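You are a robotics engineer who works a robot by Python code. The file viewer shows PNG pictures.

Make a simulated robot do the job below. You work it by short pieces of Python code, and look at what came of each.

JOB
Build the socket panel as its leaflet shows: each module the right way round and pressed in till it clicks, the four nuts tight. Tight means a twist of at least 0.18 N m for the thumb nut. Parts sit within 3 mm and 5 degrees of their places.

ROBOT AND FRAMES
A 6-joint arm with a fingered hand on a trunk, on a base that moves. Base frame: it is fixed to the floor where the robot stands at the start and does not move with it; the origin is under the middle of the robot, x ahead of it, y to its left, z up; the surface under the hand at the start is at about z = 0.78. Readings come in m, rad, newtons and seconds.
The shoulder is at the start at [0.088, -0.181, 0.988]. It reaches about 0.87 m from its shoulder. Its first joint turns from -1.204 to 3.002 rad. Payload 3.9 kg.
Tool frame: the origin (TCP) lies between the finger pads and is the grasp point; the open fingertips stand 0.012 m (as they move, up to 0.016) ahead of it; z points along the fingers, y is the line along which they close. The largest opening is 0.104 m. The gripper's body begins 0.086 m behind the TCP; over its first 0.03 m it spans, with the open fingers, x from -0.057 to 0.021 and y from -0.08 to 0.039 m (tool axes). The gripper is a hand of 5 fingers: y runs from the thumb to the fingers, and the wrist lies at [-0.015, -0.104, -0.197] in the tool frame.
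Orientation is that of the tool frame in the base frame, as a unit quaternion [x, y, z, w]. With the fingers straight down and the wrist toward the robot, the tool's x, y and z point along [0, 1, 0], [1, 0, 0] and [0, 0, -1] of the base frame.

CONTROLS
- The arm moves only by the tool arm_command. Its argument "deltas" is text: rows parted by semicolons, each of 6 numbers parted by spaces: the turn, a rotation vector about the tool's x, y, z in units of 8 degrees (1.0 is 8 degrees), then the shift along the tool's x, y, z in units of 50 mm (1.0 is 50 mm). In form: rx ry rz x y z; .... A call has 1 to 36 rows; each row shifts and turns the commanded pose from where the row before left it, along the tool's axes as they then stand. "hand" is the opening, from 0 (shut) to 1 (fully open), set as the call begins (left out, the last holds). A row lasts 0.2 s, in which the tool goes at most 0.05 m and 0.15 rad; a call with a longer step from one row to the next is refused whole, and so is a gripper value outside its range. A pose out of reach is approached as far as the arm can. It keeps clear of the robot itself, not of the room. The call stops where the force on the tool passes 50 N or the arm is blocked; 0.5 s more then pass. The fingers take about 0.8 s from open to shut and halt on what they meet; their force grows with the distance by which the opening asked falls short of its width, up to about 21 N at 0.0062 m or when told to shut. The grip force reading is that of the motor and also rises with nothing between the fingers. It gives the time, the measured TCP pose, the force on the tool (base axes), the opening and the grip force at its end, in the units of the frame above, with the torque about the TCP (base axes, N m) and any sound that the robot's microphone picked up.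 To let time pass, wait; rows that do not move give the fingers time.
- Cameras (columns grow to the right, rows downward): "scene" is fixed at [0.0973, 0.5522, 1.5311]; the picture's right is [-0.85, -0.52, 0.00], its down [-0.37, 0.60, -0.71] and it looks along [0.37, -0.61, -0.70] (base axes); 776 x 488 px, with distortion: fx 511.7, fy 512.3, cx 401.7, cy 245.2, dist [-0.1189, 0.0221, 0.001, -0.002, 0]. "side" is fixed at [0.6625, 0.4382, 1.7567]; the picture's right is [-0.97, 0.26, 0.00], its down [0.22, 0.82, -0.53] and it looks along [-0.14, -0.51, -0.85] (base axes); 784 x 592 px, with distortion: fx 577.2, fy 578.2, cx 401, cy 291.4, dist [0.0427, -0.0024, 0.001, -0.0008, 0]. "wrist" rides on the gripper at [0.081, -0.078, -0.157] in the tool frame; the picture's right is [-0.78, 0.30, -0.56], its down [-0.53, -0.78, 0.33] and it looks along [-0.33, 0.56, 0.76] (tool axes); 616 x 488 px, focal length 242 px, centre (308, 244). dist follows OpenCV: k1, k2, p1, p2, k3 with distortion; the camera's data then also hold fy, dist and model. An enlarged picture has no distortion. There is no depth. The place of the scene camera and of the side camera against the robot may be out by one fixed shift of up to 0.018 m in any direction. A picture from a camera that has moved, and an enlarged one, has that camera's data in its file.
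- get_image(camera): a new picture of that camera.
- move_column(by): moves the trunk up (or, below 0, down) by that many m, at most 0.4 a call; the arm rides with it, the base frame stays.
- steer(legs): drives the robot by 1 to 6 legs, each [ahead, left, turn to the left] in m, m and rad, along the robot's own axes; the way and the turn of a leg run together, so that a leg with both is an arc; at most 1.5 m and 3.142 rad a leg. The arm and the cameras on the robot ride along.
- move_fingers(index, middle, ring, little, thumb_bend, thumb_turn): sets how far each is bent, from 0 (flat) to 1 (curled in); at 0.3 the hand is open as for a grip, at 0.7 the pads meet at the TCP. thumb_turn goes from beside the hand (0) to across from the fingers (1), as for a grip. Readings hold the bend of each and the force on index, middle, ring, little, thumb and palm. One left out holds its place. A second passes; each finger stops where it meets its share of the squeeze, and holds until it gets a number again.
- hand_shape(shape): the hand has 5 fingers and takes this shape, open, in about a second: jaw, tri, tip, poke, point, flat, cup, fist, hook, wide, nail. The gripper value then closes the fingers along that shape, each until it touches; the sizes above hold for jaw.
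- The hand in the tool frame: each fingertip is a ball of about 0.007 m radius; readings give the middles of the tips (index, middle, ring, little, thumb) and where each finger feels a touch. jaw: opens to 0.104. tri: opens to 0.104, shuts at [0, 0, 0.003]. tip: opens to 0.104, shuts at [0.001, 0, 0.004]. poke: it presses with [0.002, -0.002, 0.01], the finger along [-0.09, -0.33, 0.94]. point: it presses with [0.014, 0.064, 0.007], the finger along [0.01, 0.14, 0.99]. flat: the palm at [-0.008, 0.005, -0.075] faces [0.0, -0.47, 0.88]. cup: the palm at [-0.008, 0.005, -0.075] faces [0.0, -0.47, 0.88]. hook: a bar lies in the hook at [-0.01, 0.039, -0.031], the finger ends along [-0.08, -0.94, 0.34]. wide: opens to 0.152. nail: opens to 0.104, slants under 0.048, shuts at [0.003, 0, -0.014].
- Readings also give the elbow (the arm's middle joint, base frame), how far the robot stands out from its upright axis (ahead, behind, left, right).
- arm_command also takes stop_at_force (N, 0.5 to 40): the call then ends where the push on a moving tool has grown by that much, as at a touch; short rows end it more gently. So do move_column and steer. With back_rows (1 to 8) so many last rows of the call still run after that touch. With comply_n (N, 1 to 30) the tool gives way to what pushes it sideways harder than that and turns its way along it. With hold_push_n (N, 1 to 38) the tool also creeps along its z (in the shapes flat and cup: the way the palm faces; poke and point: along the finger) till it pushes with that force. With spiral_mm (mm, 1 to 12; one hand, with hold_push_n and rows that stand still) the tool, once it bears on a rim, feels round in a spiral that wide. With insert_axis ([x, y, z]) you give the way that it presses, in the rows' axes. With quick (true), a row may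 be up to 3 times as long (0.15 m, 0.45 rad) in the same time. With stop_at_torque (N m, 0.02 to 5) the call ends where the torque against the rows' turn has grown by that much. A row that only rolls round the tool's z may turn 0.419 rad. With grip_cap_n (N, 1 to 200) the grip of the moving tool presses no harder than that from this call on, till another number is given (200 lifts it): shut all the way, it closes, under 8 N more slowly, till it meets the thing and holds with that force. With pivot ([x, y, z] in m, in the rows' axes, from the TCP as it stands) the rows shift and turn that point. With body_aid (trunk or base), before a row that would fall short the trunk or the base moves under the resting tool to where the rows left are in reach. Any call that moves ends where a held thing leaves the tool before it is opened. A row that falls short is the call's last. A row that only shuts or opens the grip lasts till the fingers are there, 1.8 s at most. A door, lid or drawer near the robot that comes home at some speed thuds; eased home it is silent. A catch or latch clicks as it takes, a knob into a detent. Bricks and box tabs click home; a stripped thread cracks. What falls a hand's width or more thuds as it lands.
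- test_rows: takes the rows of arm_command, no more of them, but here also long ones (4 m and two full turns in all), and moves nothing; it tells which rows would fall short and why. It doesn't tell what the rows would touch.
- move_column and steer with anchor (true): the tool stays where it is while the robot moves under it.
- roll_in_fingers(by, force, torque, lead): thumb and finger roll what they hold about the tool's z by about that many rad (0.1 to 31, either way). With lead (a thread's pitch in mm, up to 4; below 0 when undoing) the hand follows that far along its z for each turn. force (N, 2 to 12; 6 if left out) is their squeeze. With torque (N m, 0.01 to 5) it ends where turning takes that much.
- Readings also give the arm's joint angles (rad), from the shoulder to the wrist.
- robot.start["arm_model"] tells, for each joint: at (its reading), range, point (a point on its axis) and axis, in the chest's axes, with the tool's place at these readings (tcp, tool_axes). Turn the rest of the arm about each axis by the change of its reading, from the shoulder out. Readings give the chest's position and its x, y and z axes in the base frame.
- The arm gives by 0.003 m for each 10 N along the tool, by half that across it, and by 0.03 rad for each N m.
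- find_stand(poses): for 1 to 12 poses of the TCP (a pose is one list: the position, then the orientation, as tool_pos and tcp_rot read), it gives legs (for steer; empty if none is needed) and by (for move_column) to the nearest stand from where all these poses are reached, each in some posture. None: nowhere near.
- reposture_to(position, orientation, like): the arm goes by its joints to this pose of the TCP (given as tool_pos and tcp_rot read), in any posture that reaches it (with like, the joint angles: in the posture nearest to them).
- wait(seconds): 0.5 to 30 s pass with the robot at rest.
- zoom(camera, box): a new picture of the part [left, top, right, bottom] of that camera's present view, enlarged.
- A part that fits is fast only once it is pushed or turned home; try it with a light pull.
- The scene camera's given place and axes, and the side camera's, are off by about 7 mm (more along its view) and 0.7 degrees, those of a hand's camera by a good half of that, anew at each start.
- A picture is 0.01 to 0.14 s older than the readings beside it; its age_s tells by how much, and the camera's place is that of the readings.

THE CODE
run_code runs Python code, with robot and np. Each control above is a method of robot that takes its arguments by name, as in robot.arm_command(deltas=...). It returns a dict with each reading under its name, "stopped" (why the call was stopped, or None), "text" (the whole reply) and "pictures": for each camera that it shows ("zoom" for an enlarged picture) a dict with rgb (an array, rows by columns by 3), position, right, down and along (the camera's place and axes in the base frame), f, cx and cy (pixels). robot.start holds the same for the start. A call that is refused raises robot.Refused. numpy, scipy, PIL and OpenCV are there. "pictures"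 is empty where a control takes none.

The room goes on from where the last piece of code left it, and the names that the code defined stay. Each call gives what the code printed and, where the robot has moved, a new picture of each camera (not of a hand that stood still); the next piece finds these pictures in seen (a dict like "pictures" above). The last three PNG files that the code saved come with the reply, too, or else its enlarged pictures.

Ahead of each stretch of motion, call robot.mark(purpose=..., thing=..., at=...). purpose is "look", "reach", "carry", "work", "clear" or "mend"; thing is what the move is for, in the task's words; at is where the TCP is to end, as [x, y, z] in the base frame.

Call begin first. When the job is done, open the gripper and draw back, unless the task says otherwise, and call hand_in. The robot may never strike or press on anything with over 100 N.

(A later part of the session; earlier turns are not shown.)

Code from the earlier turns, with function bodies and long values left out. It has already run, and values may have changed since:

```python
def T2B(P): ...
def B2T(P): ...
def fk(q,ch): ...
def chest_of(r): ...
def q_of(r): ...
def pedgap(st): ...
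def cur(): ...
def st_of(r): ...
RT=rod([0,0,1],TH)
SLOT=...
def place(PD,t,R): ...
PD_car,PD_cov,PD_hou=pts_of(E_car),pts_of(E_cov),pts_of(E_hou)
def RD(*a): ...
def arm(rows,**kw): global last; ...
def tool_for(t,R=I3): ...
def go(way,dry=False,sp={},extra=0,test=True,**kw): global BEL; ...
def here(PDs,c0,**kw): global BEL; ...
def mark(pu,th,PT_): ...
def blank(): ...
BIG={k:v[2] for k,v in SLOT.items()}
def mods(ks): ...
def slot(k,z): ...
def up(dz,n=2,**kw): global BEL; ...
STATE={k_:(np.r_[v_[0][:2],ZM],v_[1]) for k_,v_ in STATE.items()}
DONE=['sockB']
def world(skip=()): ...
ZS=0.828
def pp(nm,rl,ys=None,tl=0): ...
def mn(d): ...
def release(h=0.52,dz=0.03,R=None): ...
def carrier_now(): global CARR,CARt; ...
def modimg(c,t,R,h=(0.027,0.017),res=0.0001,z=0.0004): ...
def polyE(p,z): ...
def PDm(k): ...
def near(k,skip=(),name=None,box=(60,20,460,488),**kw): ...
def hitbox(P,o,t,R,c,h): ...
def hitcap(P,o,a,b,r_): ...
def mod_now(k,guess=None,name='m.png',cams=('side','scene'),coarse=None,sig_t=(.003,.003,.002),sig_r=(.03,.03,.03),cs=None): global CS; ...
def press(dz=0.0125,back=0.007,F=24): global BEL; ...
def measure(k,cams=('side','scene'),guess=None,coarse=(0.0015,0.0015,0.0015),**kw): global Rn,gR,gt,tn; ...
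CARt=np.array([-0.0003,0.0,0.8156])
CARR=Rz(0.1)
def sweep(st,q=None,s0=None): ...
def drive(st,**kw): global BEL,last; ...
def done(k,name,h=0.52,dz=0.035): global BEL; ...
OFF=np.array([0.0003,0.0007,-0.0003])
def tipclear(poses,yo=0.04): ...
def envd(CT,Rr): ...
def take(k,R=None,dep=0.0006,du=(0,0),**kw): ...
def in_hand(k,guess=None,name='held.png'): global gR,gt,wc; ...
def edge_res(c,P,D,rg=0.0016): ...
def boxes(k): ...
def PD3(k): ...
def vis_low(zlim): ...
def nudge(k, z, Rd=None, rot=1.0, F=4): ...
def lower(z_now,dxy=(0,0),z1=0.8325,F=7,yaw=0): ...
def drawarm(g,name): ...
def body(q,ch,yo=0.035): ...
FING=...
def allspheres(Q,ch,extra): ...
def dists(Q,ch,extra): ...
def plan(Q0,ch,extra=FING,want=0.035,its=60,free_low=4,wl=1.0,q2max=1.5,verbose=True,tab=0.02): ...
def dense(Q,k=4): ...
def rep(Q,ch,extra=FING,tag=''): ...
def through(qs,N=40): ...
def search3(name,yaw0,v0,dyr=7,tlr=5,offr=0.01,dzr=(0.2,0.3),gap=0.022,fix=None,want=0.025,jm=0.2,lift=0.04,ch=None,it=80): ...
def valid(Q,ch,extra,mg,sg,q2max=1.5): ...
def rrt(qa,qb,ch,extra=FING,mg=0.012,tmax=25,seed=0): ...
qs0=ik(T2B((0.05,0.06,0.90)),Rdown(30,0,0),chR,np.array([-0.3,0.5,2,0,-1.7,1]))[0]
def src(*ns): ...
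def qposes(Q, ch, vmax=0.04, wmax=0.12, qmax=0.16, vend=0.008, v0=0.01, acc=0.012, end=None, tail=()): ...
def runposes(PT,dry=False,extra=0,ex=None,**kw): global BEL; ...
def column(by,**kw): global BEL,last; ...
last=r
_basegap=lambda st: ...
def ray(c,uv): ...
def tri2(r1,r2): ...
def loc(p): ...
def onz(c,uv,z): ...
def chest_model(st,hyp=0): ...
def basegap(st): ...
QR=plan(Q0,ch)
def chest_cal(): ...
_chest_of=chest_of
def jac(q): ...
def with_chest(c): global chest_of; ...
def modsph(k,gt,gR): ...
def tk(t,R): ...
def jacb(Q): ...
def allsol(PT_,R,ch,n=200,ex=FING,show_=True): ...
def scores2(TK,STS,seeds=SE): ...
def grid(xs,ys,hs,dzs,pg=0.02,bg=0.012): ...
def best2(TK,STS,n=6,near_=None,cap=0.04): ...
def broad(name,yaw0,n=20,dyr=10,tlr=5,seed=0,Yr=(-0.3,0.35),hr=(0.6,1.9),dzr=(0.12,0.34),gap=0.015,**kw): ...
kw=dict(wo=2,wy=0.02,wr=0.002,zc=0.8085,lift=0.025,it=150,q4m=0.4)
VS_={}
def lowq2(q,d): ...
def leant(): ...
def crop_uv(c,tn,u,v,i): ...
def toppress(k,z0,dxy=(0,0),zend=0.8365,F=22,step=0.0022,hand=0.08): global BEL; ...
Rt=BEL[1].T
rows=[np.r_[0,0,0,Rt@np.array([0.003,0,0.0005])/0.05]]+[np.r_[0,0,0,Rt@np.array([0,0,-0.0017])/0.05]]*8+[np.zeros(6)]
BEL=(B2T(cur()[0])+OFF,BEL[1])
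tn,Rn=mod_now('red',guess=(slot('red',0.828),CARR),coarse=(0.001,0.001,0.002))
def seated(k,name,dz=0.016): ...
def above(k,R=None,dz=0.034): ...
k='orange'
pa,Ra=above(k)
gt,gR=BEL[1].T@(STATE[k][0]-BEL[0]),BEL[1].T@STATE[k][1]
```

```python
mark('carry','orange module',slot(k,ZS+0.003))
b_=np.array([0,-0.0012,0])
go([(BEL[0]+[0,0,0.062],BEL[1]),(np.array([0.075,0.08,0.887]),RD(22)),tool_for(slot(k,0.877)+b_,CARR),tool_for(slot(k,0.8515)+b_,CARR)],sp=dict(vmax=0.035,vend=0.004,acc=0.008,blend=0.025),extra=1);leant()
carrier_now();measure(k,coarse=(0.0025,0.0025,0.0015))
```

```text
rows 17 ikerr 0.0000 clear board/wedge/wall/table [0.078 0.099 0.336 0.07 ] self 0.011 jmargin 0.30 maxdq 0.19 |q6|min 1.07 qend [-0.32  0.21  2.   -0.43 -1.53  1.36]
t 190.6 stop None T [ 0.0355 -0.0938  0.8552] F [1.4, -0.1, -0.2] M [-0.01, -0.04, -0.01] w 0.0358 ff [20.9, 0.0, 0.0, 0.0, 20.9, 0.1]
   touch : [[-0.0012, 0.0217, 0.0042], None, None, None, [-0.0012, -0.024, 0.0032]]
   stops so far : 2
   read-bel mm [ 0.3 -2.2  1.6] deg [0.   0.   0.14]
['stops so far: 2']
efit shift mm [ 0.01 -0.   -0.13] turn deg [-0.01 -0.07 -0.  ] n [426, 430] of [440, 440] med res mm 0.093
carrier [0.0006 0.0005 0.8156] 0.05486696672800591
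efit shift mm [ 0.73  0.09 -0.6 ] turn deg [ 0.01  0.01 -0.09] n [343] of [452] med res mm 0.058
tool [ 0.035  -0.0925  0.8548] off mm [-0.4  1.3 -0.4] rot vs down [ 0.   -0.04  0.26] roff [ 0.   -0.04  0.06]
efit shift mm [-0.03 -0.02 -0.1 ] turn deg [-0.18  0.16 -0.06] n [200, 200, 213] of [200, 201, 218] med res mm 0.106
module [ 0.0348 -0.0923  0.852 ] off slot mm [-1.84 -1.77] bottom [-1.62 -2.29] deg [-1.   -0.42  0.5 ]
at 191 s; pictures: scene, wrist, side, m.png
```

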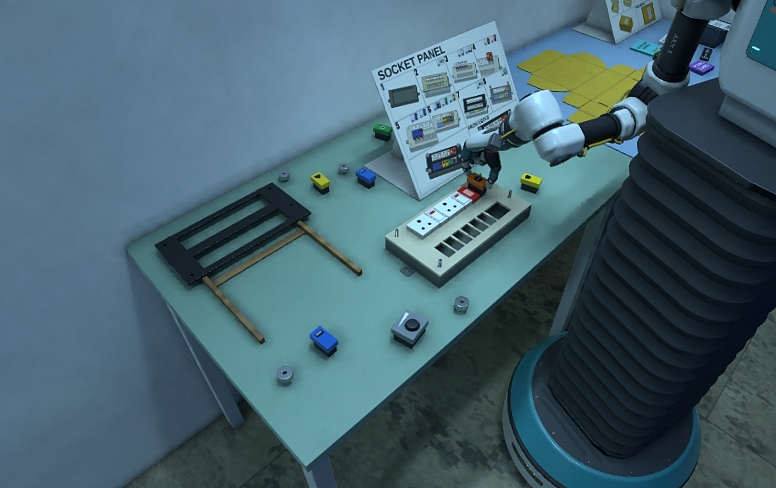

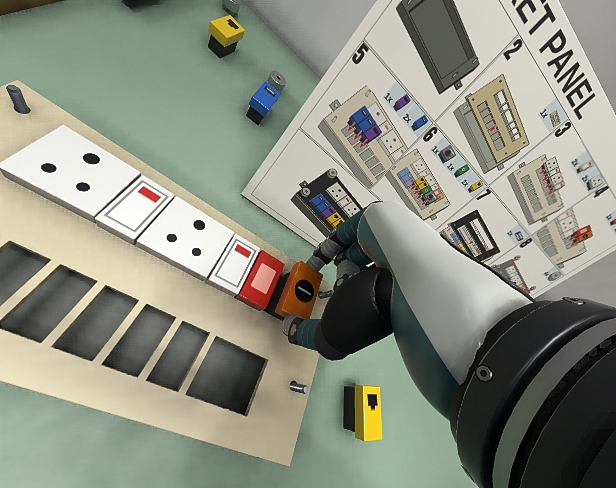

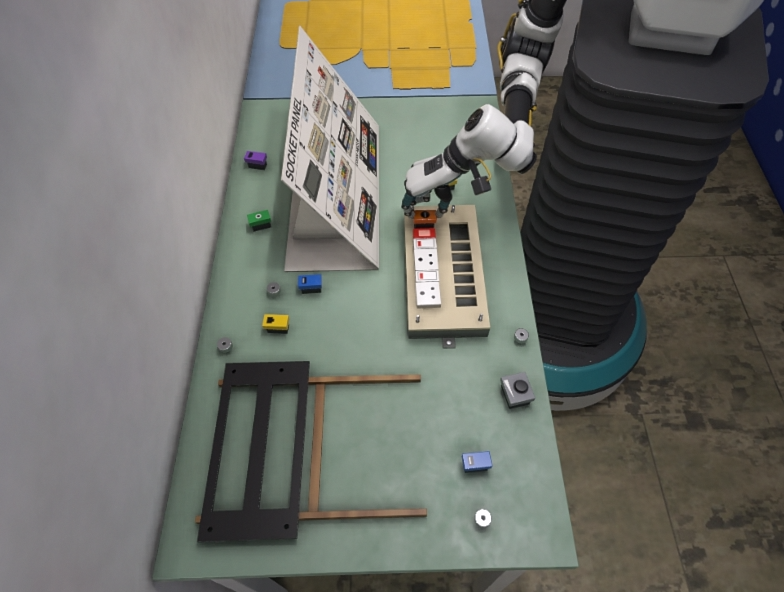

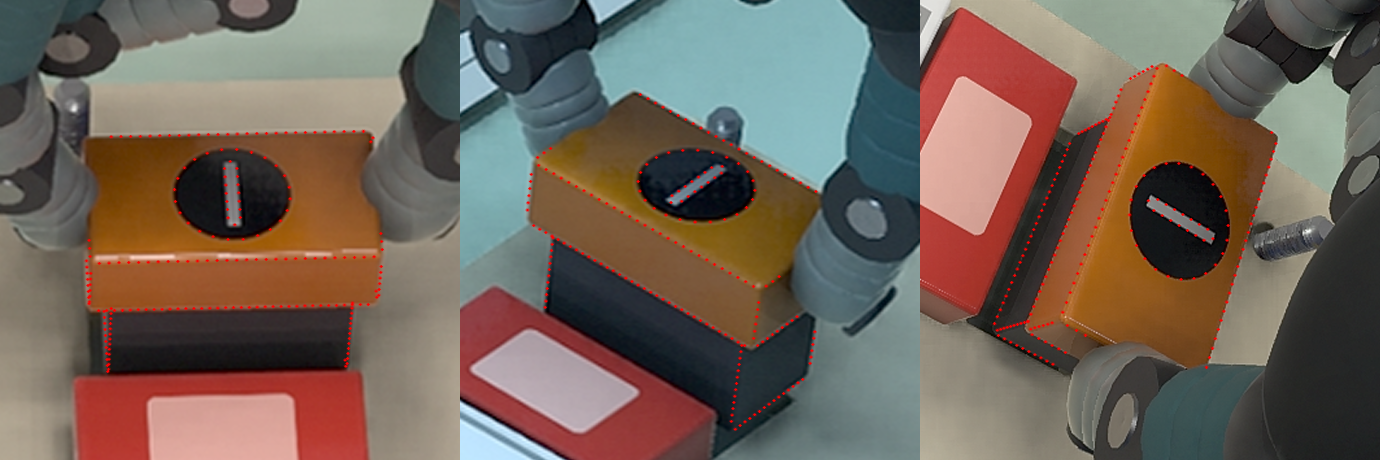

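```python
nudge(k,0.8495,F=5)
measure(k,coarse=None)
```

```text
rows 2 ikerr 0.0000 clear board/wedge/wall/table [0.088 0.097 0.381 0.095] self 0.051 jmargin 0.48 maxdq 0.01 |q6|min 1.52 qend [-0.33  0.22  1.99 -0.42 -1.52  1.38]
t 191.4 stop None T [ 0.0362 -0.0903  0.8513] F [0.7, -0.5, -0.5] M [0.0, -0.01, 0.0] w 0.0358 ff [20.9, 0.0, 0.0, 0.0, 20.9, 0.0]
   touch : [[-0.0009, 0.0208, 0.0048], None, None, None, [-0.0004, -0.0239, 0.003]]
   stops so far : 2
   read-bel mm [-1.2  1.7 -1.4] deg [-0.24  0.05 -0.04]
efit shift mm [ 1.5   0.05 -0.32] turn deg [-0.03  0.08 -0.12] n [350] of [450] med res mm 0.068
tool [ 0.0366 -0.0906  0.8519] off mm [ 0.5 -0.3  0.6] rot vs down [ 0.83  0.35 -0.28] roff [ 0.06 -0.07  0.  ]
efit shift mm [-0.02 -0.02 -0.1 ] turn deg [-0.02  0.17 -0.13] n [187, 186, 187] of [187, 190, 187] med res mm 0.103
module [ 0.0365 -0.0904  0.8491] off slot mm [-0.16  0.1 ] bottom [-0.17  0.1 ] deg [-0.01  0.01 -0.08]
at 191 s; pictures: scene, wrist, side, m.png
```

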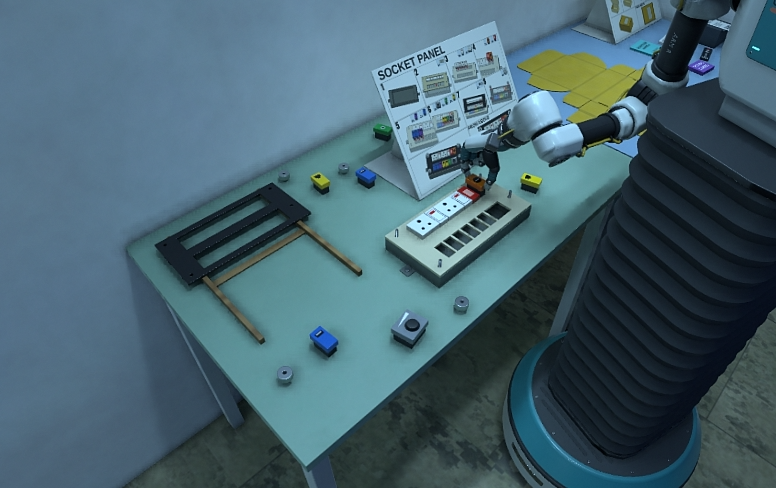

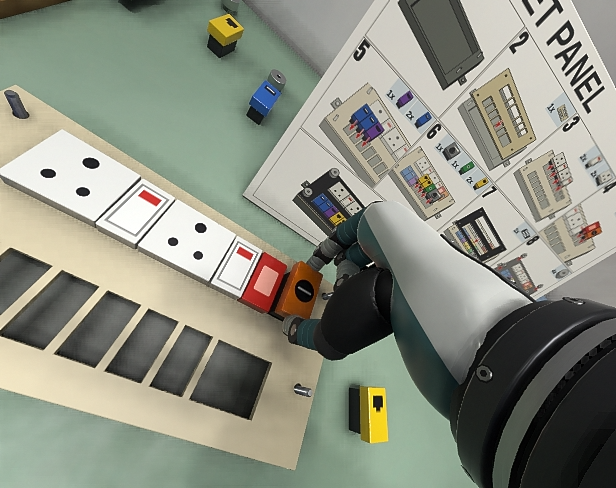

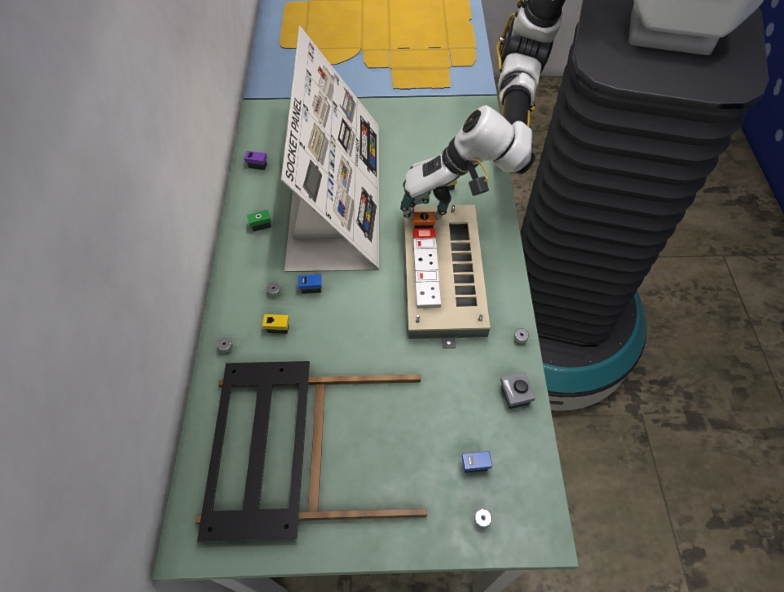

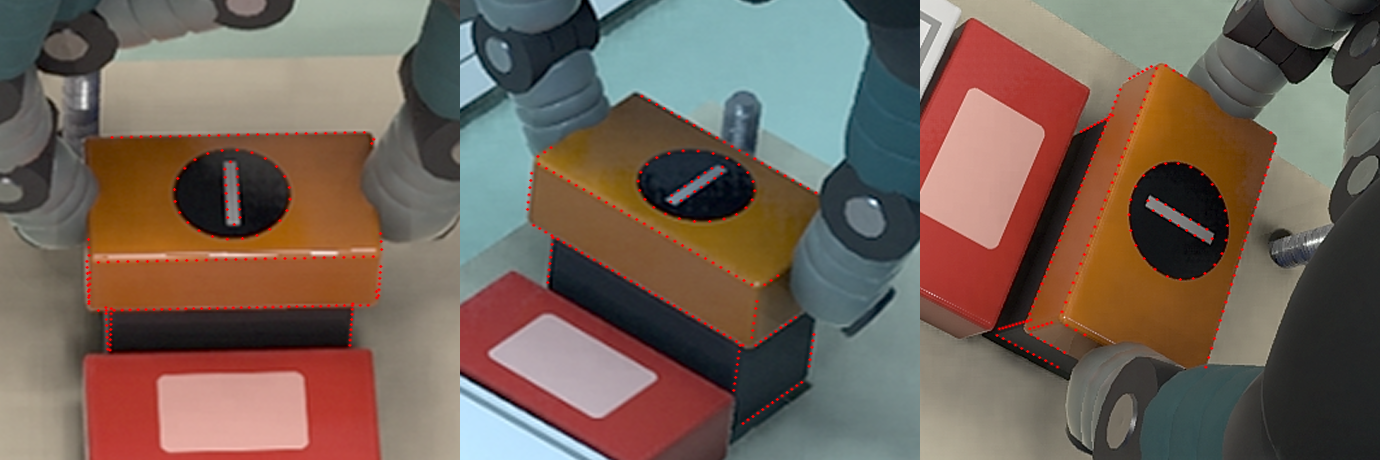

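```python
mark('work','orange module',slot(k,ZS+0.003))
r=lower(tn[2],(0.0001,-0.0001),F=9);leant()
if r['stopped'] is None: print(press());leant()
measure(k,guess=(slot(k,0.8285),CARR),coarse=(0.001,0.001,0.004))
```

```text
rows 6 ikerr 0.0000 clear board/wedge/wall/table [0.08  0.089 0.381 0.079] self 0.047 jmargin 0.50 maxdq 0.01 |q6|min 1.47 qend [-0.32  0.2   1.94 -0.44 -1.47  1.4 ]
t 193.0 stop None T [ 0.037  -0.091   0.8356] F [-0.4, -1.0, 4.6] M [0.0, 0.04, -0.01] w 0.0356 ff [21.0, 0.0, 0.0, 0.1, 21.2, 0.0]
   touch : [[-0.0009, 0.0208, 0.0037], None, None, None, [-0.0005, -0.0242, 0.0031]]
   stops so far : 2
   read-bel mm [ 0.8 -0.6  0.9] deg [-0.06  0.07 -0.  ]
['stops so far: 2']
t 195.6 stop None T [ 0.0381 -0.0903  0.8316] F [-0.3, -2.0, 2.5] M [0.0, 0.01, 0.0] w 0.0358 ff [20.8, 0.0, 0.0, 0.0, 21.4, 0.1]
   touch : [[-0.0016, 0.0213, 0.004], None, None, None, [-0.0007, -0.0238, 0.0028]]
   heard : snap
   stops so far : 2
snap
['heard: snap', 'stops so far: 2']
efit shift mm [ 0.13  0.29 -0.11] turn deg [-0.    0.   -0.06] n [317] of [419] med res mm 0.074
tool [ 0.0374 -0.0904  0.8305] off mm [-0.7 -0.1 -1.1] rot vs down [ 0.8   0.39 -0.25] roff [ 0.13 -0.1   0.2 ]
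efit shift mm [-0.02  0.01  0.02] turn deg [ 0.03  0.09 -0.05] n [107, 107, 109] of [107, 107, 109] med res mm 0.059
module [ 0.037  -0.0904  0.8282] off slot mm [0.33 0.14] bottom [0.27 0.61] deg [0.91 0.11 0.18]
at 196 s; pictures: scene, wrist, side, m.png
```

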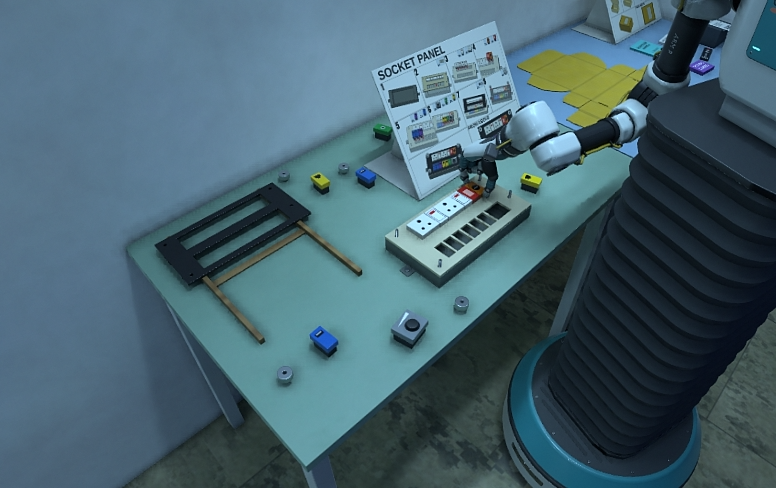

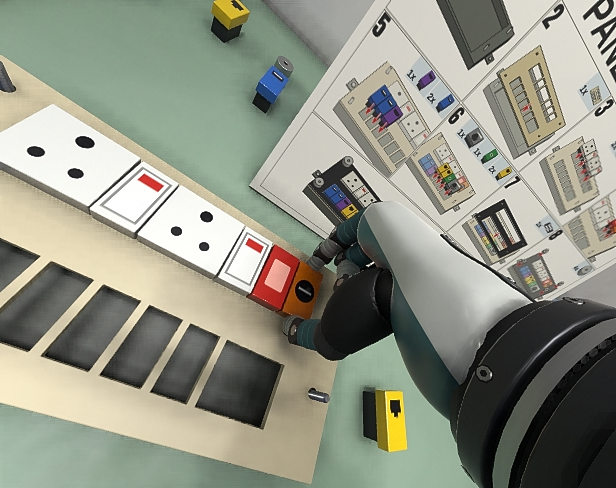

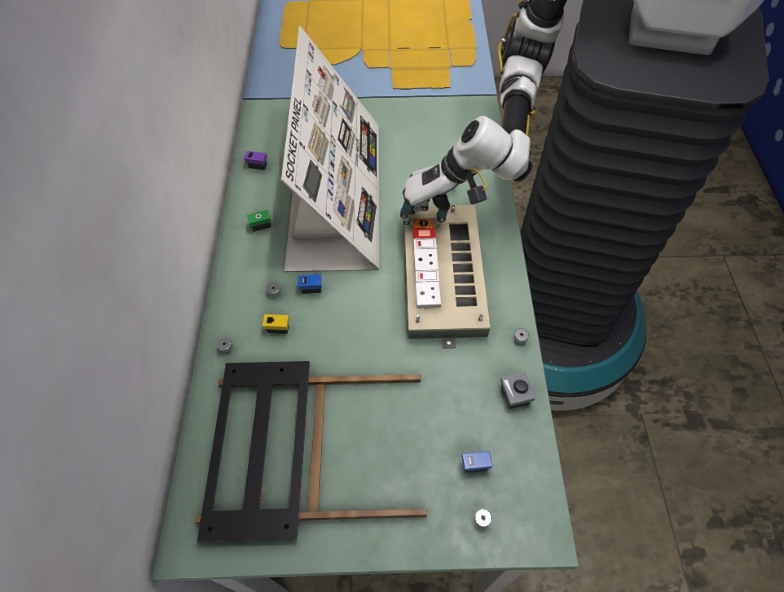

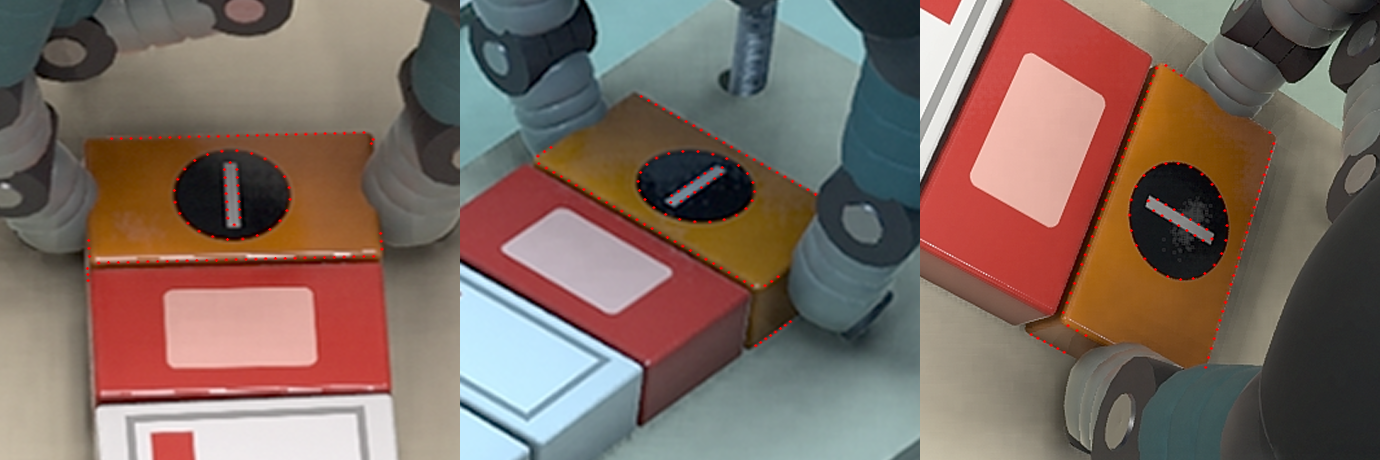

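```python
VPu=search4('purple',90,VS_['purple','free'],dyr=11,tlr=4,gap=0.016,dzr=(0.2,0.3),**kw);print(VPu[:4],np.round(jac(VPu[4:10]),3))
Rp=RD(90+np.degrees(VPu[14])-4,np.degrees(VPu[10])-2,np.degrees(VPu[11]))
TKp={'ps':((*SLOT['purple'][:2],0.83),RT@Rp),'pu_':((*SLOT['purple'][:2],0.875),RT@Rp)}
def named(d,s): return {s+k_:v for k_,v in d.items()}
TB1=named(pp('blue1',-20,ys=0.065),'b1');TB2=named(pp('blue2',0,ys=0.091),'b2')
STS=grid(np.arange(-0.52,-0.36,0.025),np.arange(-0.30,0.15,0.04),np.arange(0.9,1.8,0.1),[0.30]);print(len(STS))
SA,_=scores2({**TKp,**TB1,**TB2},STS)
def top(keys,n=3,near_=None):
    m=np.min([SA[k_] for k_ in keys],0);o=-m if near_ is None else -np.minimum(m,0.035)+0.03*np.linalg.norm((STS-near_)*[1,1,0.3,1],axis=1)
    for i in np.argsort(o)[:n]: print('  ',STS[i].round(3),m[i].round(3),{k_:float(SA[k_][i].round(3)) for k_ in keys})
for keys in(list(TKp),list(TB1),list(TB2),list(TKp)+list(TB1),list(TKp)+list(TB2),list(TB1)+list(TB2),list(SA)): print(keys);top(keys,2);top(keys,1,VPu[:4])
```

```text
ok purple 90 cl 0.017 st [-0.38 -0.26  1.41  0.23] q [-0.53  1.31  0.41  2.66 -1.06 -1.84] tilt/roll/dyaw [ 4. -9. 11.] off -0.005
    hover q [-0.66  1.41  0.51  2.66 -1.06 -1.85]
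[-0.3806 -0.2606  1.4108  0.2344] [-0.568  0.011]
559
['ps', 'pu_']
   [-0.52 -0.3   1.2   0.3 ] 0.087 {'ps': 0.091, 'pu_': 0.087}
   [-0.495 -0.3    1.2    0.3  ] 0.083 {'ps': 0.083, 'pu_': 0.086}
   [-0.395 -0.26   1.4    0.3  ] 0.041 {'ps': 0.06, 'pu_': 0.041}
['b1p', 'b1pu', 'b1s', 'b1u']
   [-0.445  0.1    1.1    0.3  ] 0.031 {'b1p': 0.033, 'b1pu': 0.031, 'b1s': 0.048, 'b1u': 0.033}
   [-0.495  0.1    1.2    0.3  ] 0.031 {'b1p': 0.033, 'b1pu': 0.031, 'b1s': 0.051, 'b1u': 0.032}
   [-0.52 -0.02  1.1   0.3 ] 0.031 {'b1p': 0.033, 'b1pu': 0.031, 'b1s': 0.041, 'b1u': 0.035}
['b2p', 'b2pu', 'b2s', 'b2u']
   [-0.52 -0.06  1.3   0.3 ] 0.054 {'b2p': 0.061, 'b2pu': 0.061, 'b2s': 0.069, 'b2u': 0.054}
   [-0.495 -0.06   1.3    0.3  ] 0.049 {'b2p': 0.05, 'b2pu': 0.049, 'b2s': 0.067, 'b2u': 0.051}
   [-0.47 -0.14  1.4   0.3 ] 0.035 {'b2p': 0.035, 'b2pu': 0.052, 'b2s': 0.056, 'b2u': 0.04}
['ps', 'pu_', 'b1p', 'b1pu', 'b1s', 'b1u']
   [-0.47 -0.22  1.4   0.3 ] 0.013 {'ps': 0.058, 'pu_': 0.026, 'b1p': 0.025, 'b1pu': 0.031, 'b1s': 0.02, 'b1u': 0.013}
   [-0.42 -0.3   1.5   0.3 ] 0.009 {'ps': 0.072, 'pu_': 0.053, 'b1p': 0.024, 'b1pu': 0.031, 'b1s': 0.015, 'b1u': 0.009}
   [-0.47 -0.22  1.4   0.3 ] 0.013 {'ps': 0.058, 'pu_': 0.026, 'b1p': 0.025, 'b1pu': 0.031, 'b1s': 0.02, 'b1u': 0.013}
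['ps', 'pu_', 'b2p', 'b2pu', 'b2s', 'b2u']
   [-0.52 -0.06  1.    0.3 ] -0.0 {'ps': 0.061, 'pu_': 0.039, 'b2p': 0.01, 'b2pu': 0.02, 'b2s': -0.0, 'b2u': 0.001}
   [-0.445 -0.14   1.3    0.3  ] -0.009 {'ps': 0.047, 'pu_': 0.002, 'b2p': 0.019, 'b2pu': 0.037, 'b2s': -0.009, 'b2u': -0.008}
   [-0.52 -0.06  1.    0.3 ] -0.0 {'ps': 0.061, 'pu_': 0.039, 'b2p': 0.01, 'b2pu': 0.02, 'b2s': -0.0, 'b2u': 0.001}
['b1p', 'b1pu', 'b1s', 'b1u', 'b2p', 'b2pu', 'b2s', 'b2u']
   [-0.52 -0.02  1.1   0.3 ] 0.031 {'b1p': 0.033, 'b1pu': 0.031, 'b1s': 0.041, 'b1u': 0.035, 'b2p': 0.037, 'b2pu': 0.035, 'b2s': 0.071, 'b2u': 0.062}
   [-0.52 -0.06  1.2   0.3 ] 0.026 {'b1p': 0.033, 'b1pu': 0.031, 'b1s': 0.041, 'b1u': 0.026, 'b2p': 0.047, 'b2pu': 0.046, 'b2s': 0.074, 'b2u': 0.058}
   [-0.52 -0.02  1.1   0.3 ] 0.031 {'b1p': 0.033, 'b1pu': 0.031, 'b1s': 0.041, 'b1u': 0.035, 'b2p': 0.037, 'b2pu': 0.035, 'b2s': 0.071, 'b2u': 0.062}
['ps', 'pu_', 'b1p', 'b1pu', 'b1s', 'b1u', 'b2p', 'b2pu', 'b2s', 'b2u']
   [-0.445 -0.14   1.3    0.3  ] -0.017 {'ps': 0.047, 'pu_': 0.002, 'b1p': 0.033, 'b1pu': 0.031, 'b1s': -0.017, 'b1u': -0.017, 'b2p': 0.019, 'b2pu': 0.037, 'b2s': -0.009, 'b2u': -0.008}
   [-0.395 -0.14   1.4    0.3  ] -0.039 {'ps': 0.034, 'pu_': 0.003, 'b1p': 0.033, 'b1pu': 0.031, 'b1s': -0.037, 'b1u': -0.038, 'b2p': 0.039, 'b2pu': 0.038, 'b2s': -0.036, 'b2u': -0.039}
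   [-0.445 -0.14   1.3    0.3  ] -0.017 {'ps': 0.047, 'pu_': 0.002, 'b1p': 0.033, 'b1pu': 0.031, 'b1s': -0.017, 'b1u': -0.017, 'b2p': 0.019, 'b2pu': 0.037, 'b2s': -0.009, 'b2u': -0.008}
at 196 s; pictures: none, as the robot has not moved
```

```python
done('orange','orange module',h=0.5,dz=0.045);leant()
k='purple';mark('reach','purple module',STATE[k][0]+[0,0,0.002])
r=drive((*VPu[:3],0.32));leant()
print(pedgap(st_of(last)).round(3))
here(world(),CARt,box=(0,130,460,488),sig_r=(.003,)*3,coarse=(0.006,0.006,0.005))
def chcal(dz=0):
    ch=_chest_of(last);p,R,_,_=fk(q_of(last),ch);return ch[0]+T2B(BEL[0])-p+[0,0,dz],ch[1]
print(chcal()[0]-chest_of(last)[0])
```

```text
t 196.9 stop None T [ 0.0369 -0.0907  0.8301] F [0.1, 0.5, -0.7] M [-0.02, -0.02, -0.03] w 0.0551 ff [0.0, 0.0, 0.0, 0.0, 0.0, 0.1]
   mean force : [-0.23, -0.63, 1.25]
   stops so far : 2
   tips [[-0.0003, 0.0358, 0.0039], [-0.0079, -0.0044, -0.0466], [0.0005, -0.0354, 0.0038]] gripF 0.0
rows 3 ikerr 0.0000 clear board/wedge/wall/table [0.084 0.093 0.38  0.088] self 0.050 jmargin 0.41 maxdq 0.06 |q6|min 1.50 qend [-0.31  0.23  2.06 -0.4  -1.6   1.35]
t 198.1 stop None T [ 0.0382 -0.0904  0.8754] F [-0.8, 0.4, 0.6] M [0.02, 0.02, -0.01] w 0.0525 ff [0.1, 0.0, 0.1, 0.1, 0.0, 0.0]
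   stops so far : 2
   read-bel mm [ 0.1 -0.2 -2.2] deg [ 0.05 -0.04 -0.13]
['stops so far: 2']
sweep min [0.102 0.112 0.382 0.12  0.016 0.016] tcp path [[0.035, -0.083, 0.876], [0.035, -0.068, 0.876], [0.035, -0.053, 0.876], [0.034, -0.038, 0.876]]
t 199.6 stop None T [ 0.037  -0.045   0.8733] F [0.9, -0.4, -0.2] M [0.01, 0.01, 0.0] w 0.0525 ff [0.1, 0.1, 0.0, 0.0, 0.0, 0.0]
stance [-0.3799 -0.2669  1.4069  0.32  ]
['stops so far: 2']
[0.354 0.432 0.015 0.093]
efit shift mm [ 0.27 -0.29  0.87] turn deg [-0.04  0.01 -0.09] n [1698] of [1834] med res mm 0.151
tool [ 0.0386 -0.0446  0.8743] off mm [1.7 0.5 1. ] rot vs down [0.78 0.5  6.23] roff [-0.05 -0.01  0.09]
[ 0.002   0.0014 -0.002 ]
at 200 s; pictures: scene, wrist, side, 956_zoom.png, 957_zoom.png, 958_zoom.png
```

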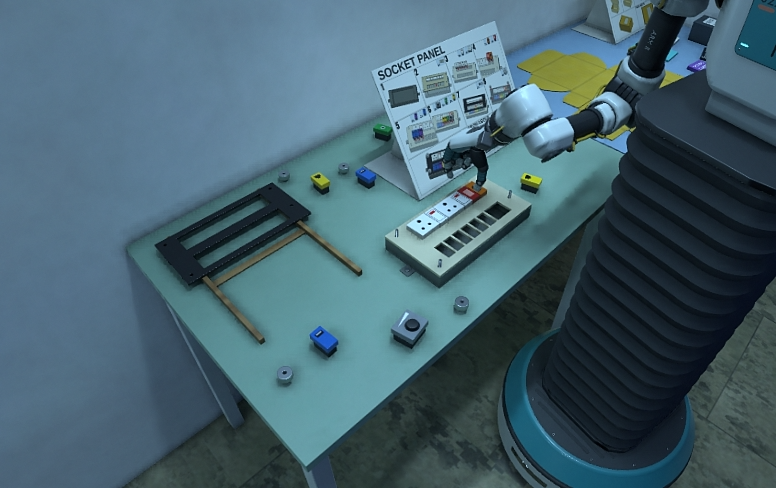

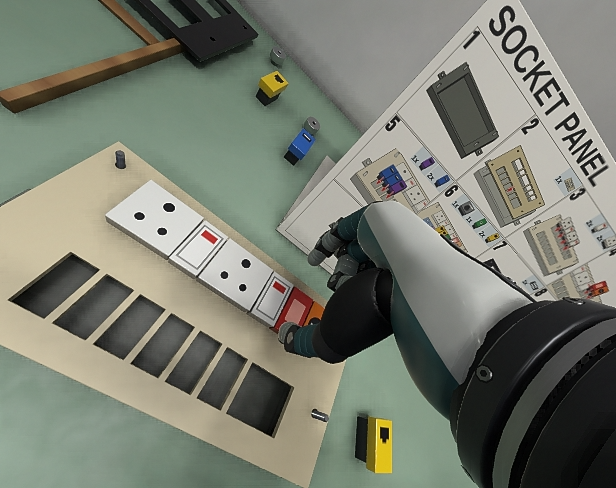

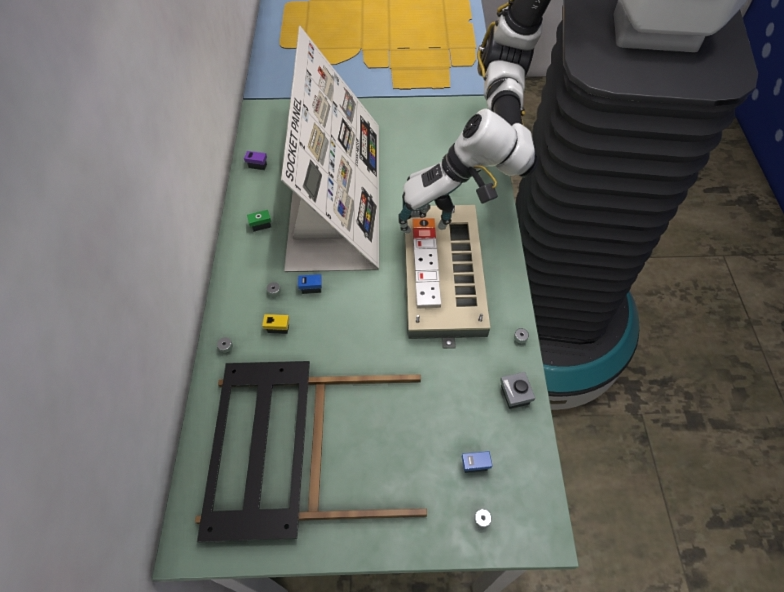

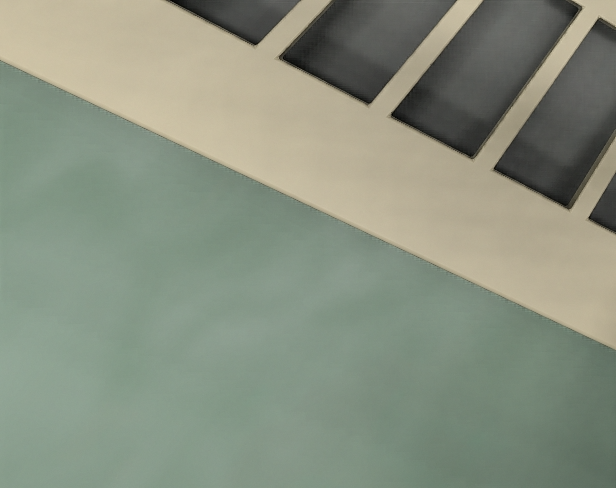

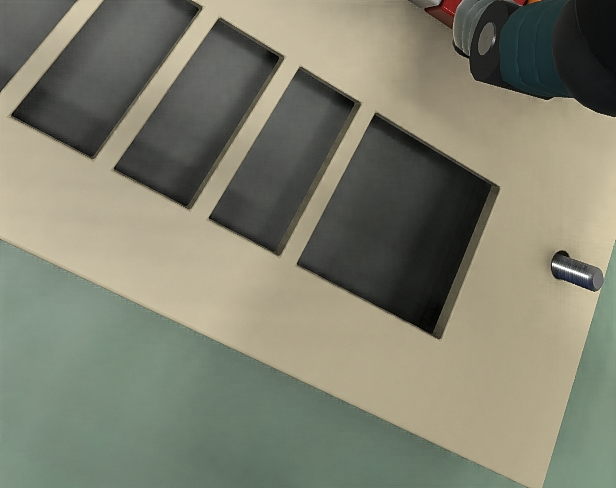

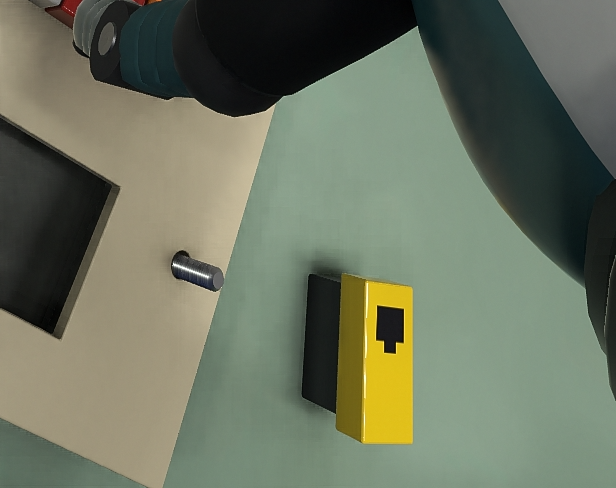

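```python
best=None
for dz in(0.225,0.235,0.245):
    cL=chcal(dz-0.32-0.001);v=search4('purple',90,VPu,dyr=11,tlr=4,gap=-1,fix=st_of(last),ch=cL,**kw);print(dz,np.round(jac(v[4:10]),3))
    if best is None or v[12]>best[0][12]+0.0005: best=(v,dz,cL)
V5,dzL,cL=best;cH=chcal(-0.001)
Q0=through([qs0,QR[12],QR[18],QR[22],QR[26],QR[30],QR[34],QR[38],V5[15:]],44)
QL=plan(Q0,cL,its=100,tab=0.015)
e,t_,sf,tp=dists(QL,cL,FING);eh=np.min([dists(QL,(cL[0]+[0,0,u_],cL[1]),FING)[0].min(1) for u_ in np.linspace(0,0.32-dzL,5)],0)
print(np.c_[np.arange(44),QL,tp,e.min(1),eh,t_.min(1),jacb(QL)[1]].round(3)[20:])
```

```text
ok purple 90 cl 0.009 st [-0.38 -0.27  1.41  0.32] q [-0.53  1.34  0.4   2.66 -1.11 -1.62] tilt/roll/dyaw [ 3. -1.  3.] off -0.010
    hover q [-0.66  1.42  0.48  2.66 -1.14 -1.42]
0.225 [-0.538  0.01 ]
ok purple 90 cl 0.013 st [-0.38 -0.27  1.41  0.32] q [-0.52  1.32  0.4   2.66 -1.09 -1.69] tilt/roll/dyaw [ 2. -3.  5.] off -0.010
    hover q [-0.65  1.41  0.5   2.66 -1.1  -1.53]
0.235 [-0.551  0.01 ]
ok purple 90 cl 0.016 st [-0.38 -0.27  1.41  0.32] q [-0.5   1.3   0.4   2.66 -1.07 -1.77] tilt/roll/dyaw [ 1. -6.  7.] off -0.010
    hover q [-0.65  1.4   0.53  2.66 -1.09 -1.82]
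0.245 [-0.562  0.011]
cost 0.471 env 0.016 at 0.99 sph 18 table -0.006 self 0.050 jm 0.20 q2max 1.51 q4min 0.53 |q6|min 1.00 len 0.69
[[20.     0.527  1.006  1.107  0.968 -1.499 -0.591  0.331  0.031  0.944  0.031  0.026  0.105  0.044]
 [21.     0.513  1.042  1.081  1.037 -1.48  -0.673  0.34   0.021  0.944  0.031  0.03   0.106  0.04 ]
 [22.     0.488  1.077  1.066  1.105 -1.465 -0.76   0.347  0.01   0.944  0.033  0.033  0.107  0.038]
 [23.     0.453  1.112  1.06   1.171 -1.452 -0.851  0.352 -0.002  0.944  0.034  0.034  0.106  0.035]
 [24.     0.412  1.147  1.059  1.235 -1.441 -0.945  0.357 -0.014  0.943  0.033  0.033  0.105  0.033]
 [25.     0.366  1.181  1.062  1.296 -1.431 -1.041  0.361 -0.026  0.942  0.034  0.03   0.104  0.031]
 [26.     0.315  1.216  1.067  1.356 -1.422 -1.139  0.365 -0.038  0.94   0.035  0.028  0.102  0.029]
 [27.     0.261  1.25   1.072  1.413 -1.411 -1.237  0.368 -0.05   0.938  0.034  0.027  0.1    0.028]
 [28.     0.202  1.283  1.077  1.469 -1.399 -1.336  0.371 -0.061  0.936  0.033  0.027  0.097  0.026]
 [29.     0.141  1.315  1.081  1.523 -1.384 -1.433  0.374 -0.073  0.933  0.033  0.027  0.093  0.024]
 [30.     0.077  1.346  1.083  1.576 -1.365 -1.528  0.376 -0.084  0.928  0.033  0.026  0.088  0.022]
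 [31.     0.009  1.375  1.084  1.628 -1.342 -1.62   0.378 -0.095  0.923  0.033  0.026  0.082  0.02 ]
 [32.    -0.06   1.401  1.083  1.679 -1.314 -1.706  0.38  -0.106  0.917  0.033  0.027  0.075  0.018]
 [33.    -0.13   1.425  1.08   1.731 -1.282 -1.786  0.382 -0.116  0.909  0.033  0.027  0.067  0.017]
 [34.    -0.201  1.446  1.074  1.785 -1.245 -1.857  0.383 -0.127  0.9    0.033  0.028  0.059  0.016]
 [35.    -0.272  1.465  1.066  1.842 -1.205 -1.917  0.384 -0.137  0.891  0.033  0.031  0.049  0.015]
 [36.    -0.342  1.48   1.053  1.906 -1.162 -1.967  0.385 -0.148  0.881  0.033  0.033  0.039  0.014]
 [37.    -0.41   1.493  1.034  1.978 -1.119 -2.004  0.385 -0.16   0.871  0.032  0.032  0.029  0.014]
 [38.    -0.475  1.502  1.006  2.062 -1.079 -2.028  0.385 -0.174  0.861  0.031  0.03   0.02   0.014]
 [39.    -0.539  1.506  0.966  2.162 -1.044 -2.038  0.385 -0.19   0.852  0.028  0.027  0.011  0.014]
 [40.    -0.6    1.503  0.909  2.277 -1.016 -2.03   0.385 -0.21   0.842  0.025  0.019  0.002  0.015]
 [41.    -0.643  1.481  0.824  2.404 -1.005 -1.998  0.387 -0.235  0.834  0.022  0.012 -0.005  0.017]
 [42.    -0.657  1.443  0.695  2.536 -1.029 -1.928  0.39  -0.265  0.831  0.018  0.002 -0.006  0.017]
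 [43.    -0.648  1.4    0.526  2.662 -1.092 -1.819  0.395 -0.299  0.837  0.016 -0.002  0.003  0.014]]
at 200 s; pictures: none, as the robot has not moved
```

```python
def TIPS(h):
    y=0.0075+0.052*h;return FING[2:]+[((0,s*y,0.003),0.009) for s in(1,-1)]+[((0,s*(y+0.006),0.011),0.005) for s in(1,-1)]+[((0,-y-0.003,-0.018),0.012),((0,y+0.005,-0.018),0.011)]
def dmods(Q,ch,ex,skip=()):
    L,Rr,C,R2,_=allspheres(Q,ch,ex);out={}
    for k_,(t,R) in STATE.items():
        if k_ in skip: continue
        out[k_]=(np.linalg.norm(np.maximum(np.abs((C-(t-[0,0,0.016]))@R)-[0.0224,0.0254 if BIG[k_] else 0.0124,0.016],0),axis=2)-R2).min(1)
    return out
def repm(Q,ch,ex,skip=()): print({k_:(round(float(v.min()),3),round(float(v.argmin()/len(v)),2)) for k_,v in dmods(dense(Q),ch,ex,skip).items() if v.min()<0.04})
for dz in(0.25,0.255,0.262):
    c_=chcal(dz-0.32-0.001);v=search4('purple',90,V5,dyr=11,tlr=4,gap=-1,fix=st_of(last),ch=c_,**kw);print(dz,np.round(jac(v[4:10]),3))
    if v[12]>best[0][12]+0.0005: best=(v,dz,c_)
V5,dzL,cL=best;print(dzL)
T48=TIPS(0.46)
u=np.linspace(0,1,44)[:,None];QL=plan(QL+u**4*(V5[15:]-QL[-1]),cL,T48,its=100,tab=0.02,free_low=1.5);repm(QL,cL,T48)
e,t_,sf,tp=dists(QL,cL,T48);eh=np.min([dists(QL,(cL[0]+[0,0,u_],cL[1]),T48)[0].min(1) for u_ in np.linspace(0,0.32-dzL,5)],0)
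print(np.c_[np.arange(44),QL,tp,e.min(1),eh,t_.min(1),jacb(QL)[1]].round(3)[30:])
```

```text
ok purple 90 cl 0.018 st [-0.38 -0.27  1.41  0.32] q [-0.53  1.3   0.44  2.66 -1.02 -1.84] tilt/roll/dyaw [ 3. -9. 11.] off -0.006
    hover q [-0.64  1.39  0.53  2.65 -1.05 -1.84]
0.25 [-0.659  0.013]
ok purple 90 cl 0.018 st [-0.38 -0.27  1.41  0.32] q [-0.48  1.28  0.42  2.6  -1.02 -1.84] tilt/roll/dyaw [ 4. -9. 11.] off -0.004
    hover q [-0.54  1.35  0.46  2.62 -1.07 -1.85]
0.255 [-0.583  0.011]
ok purple 90 cl 0.016 st [-0.38 -0.27  1.41  0.32] q [-0.5   1.28  0.45  2.62 -0.97 -1.87] tilt/roll/dyaw [  4. -12.  11.] off -0.001
    hover q [-0.58  1.35  0.5   2.63 -1.   -1.87]
0.262 [-0.652  0.013]
0.25
cost 0.493 env 0.018 at 0.98 sph 18 table 0.002 self 0.050 jm 0.21 q2max 1.50 q4min 0.53 |q6|min 0.97 len 0.70
{'purple': (0.018, 0.99), 'green': (0.019, 0.92)}
[[30.     0.058  1.366  1.076  1.696 -1.282 -1.635  0.376 -0.062  0.937  0.033  0.025  0.096  0.022]
 [31.    -0.012  1.396  1.075  1.757 -1.256 -1.735  0.378 -0.071  0.931  0.033  0.025  0.09   0.02 ]
 [32.    -0.083  1.422  1.071  1.819 -1.225 -1.828  0.379 -0.081  0.924  0.033  0.025  0.082  0.018]
 [33.    -0.156  1.445  1.064  1.885 -1.188 -1.913  0.38  -0.09   0.915  0.032  0.025  0.073  0.017]
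 [34.    -0.227  1.465  1.053  1.955 -1.147 -1.986  0.381 -0.099  0.906  0.032  0.026  0.063  0.016]
 [35.    -0.297  1.48   1.038  2.031 -1.104 -2.045  0.382 -0.109  0.895  0.032  0.029  0.053  0.016]
 [36.    -0.364  1.491  1.017  2.116 -1.06  -2.089  0.382 -0.119  0.885  0.032  0.032  0.043  0.016]
 [37.    -0.427  1.498  0.99   2.207 -1.021 -2.118  0.383 -0.13   0.875  0.032  0.029  0.034  0.016]
 [38.    -0.487  1.502  0.953  2.306 -0.99  -2.133  0.384 -0.144  0.866  0.03   0.024  0.026  0.016]
 [39.    -0.546  1.505  0.907  2.408 -0.972 -2.131  0.386 -0.161  0.858  0.028  0.019  0.019  0.016]
 [40.    -0.602  1.502  0.847  2.506 -0.97  -2.108  0.389 -0.184  0.853  0.025  0.014  0.015  0.016]
 [41.    -0.643  1.483  0.768  2.587 -0.983 -2.057  0.393 -0.215  0.847  0.021  0.008  0.01   0.017]
 [42.    -0.658  1.443  0.666  2.635 -1.008 -1.967  0.397 -0.254  0.84   0.019  0.002  0.004  0.017]
 [43.    -0.644  1.393  0.534  2.655 -1.045 -1.837  0.402 -0.299  0.837  0.018 -0.003  0.002  0.015]]
at 200 s; pictures: none, as the robot has not moved
```

```python
cH=chcal();qm=QL[36]
Q0=through([q_of(last),(q_of(last)+QL[8])/2+[0.1,0,0,0,0,0],QL[12],QL[18],QL[24],QL[30],qm],40)
QH=plan(Q0,cH,T48,its=100,tab=0.02,free_low=2,want=0.04);repm(QH,cH,T48)
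with_chest(cH);PT=qposes(QH,cH,vmax=0.036,vend=0.008);r=runposes(PT,ex=T48,hand=0.46);with_chest(None);leant()
assert r['stopped'] is None
here(world(),STATE['green'][0],box=(0,70,460,488),sig_r=(.003,)*3,coarse=(0.006,0.006,0.005))
for u_ in(0,0.035,0.07): rep(np.array([q_of(last)]*2),chcal(-u_),T48,str(u_))
```

```text
cost 0.203 env 0.032 at 0.99 sph 18 table 0.023 self 0.056 jm 0.41 q2max 1.49 q4min 1.02 |q6|min 1.01 len 0.55
{'sockB': (0.037, 0.0), 'sw2': (0.033, 0.01), 'red': (0.033, 0.0)}
rows 26 ikerr 0.0000 clear board/wedge/wall/table [0.033 0.051 0.032 0.12 ] self 0.067 jmargin 0.41 maxdq 0.16 |q6|min 1.01 qend [-0.36  1.49  1.02  2.12 -1.06 -2.09]
 env 0.032 at 0.99 sph 18 table 0.023 self 0.056 jm 0.41 q2max 1.49 q4min 1.02 |q6|min 1.01 len 0.55
t 205.6 stop None T [ 0.3838 -0.1173  0.9542] F [-0.6, 0.1, -0.2] M [0.0, -0.01, 0.0] w 0.0467 ff [0.0, 0.1, 0.0, 0.0, 0.0, 0.0]
   stops so far : 2
   read-bel mm [ 3.5  1.7 -0.5] deg [-0.03  0.05 -0.19] q [-0.39  1.51  1.03  2.14 -1.04 -2.09]
['stops so far: 2']
efit shift mm [1.52 2.25 0.23] turn deg [0.01 0.06 0.1 ] n [373] of [482] med res mm 0.196
tool [ 0.3837 -0.1183  0.9544] off mm [-0.2 -1.   0.2] rot vs down [-32.2  -15.75 147.26] roff [-0.03  0.09  0.06]
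0 env 0.031 at 0.00 sph 18 table 0.113 self 0.248 jm 0.72 q2max 1.51 q4min 1.03 |q6|min 1.04 len 0.00
0.035 env 0.031 at 0.00 sph 18 table 0.078 self 0.248 jm 0.72 q2max 1.51 q4min 1.03 |q6|min 1.04 len 0.00
0.07 env 0.031 at 0.00 sph 18 table 0.043 self 0.248 jm 0.72 q2max 1.51 q4min 1.03 |q6|min 1.04 len 0.00
at 206 s; pictures: scene, wrist, side, 968_zoom.png, 969_zoom.png, 970_zoom.png
```

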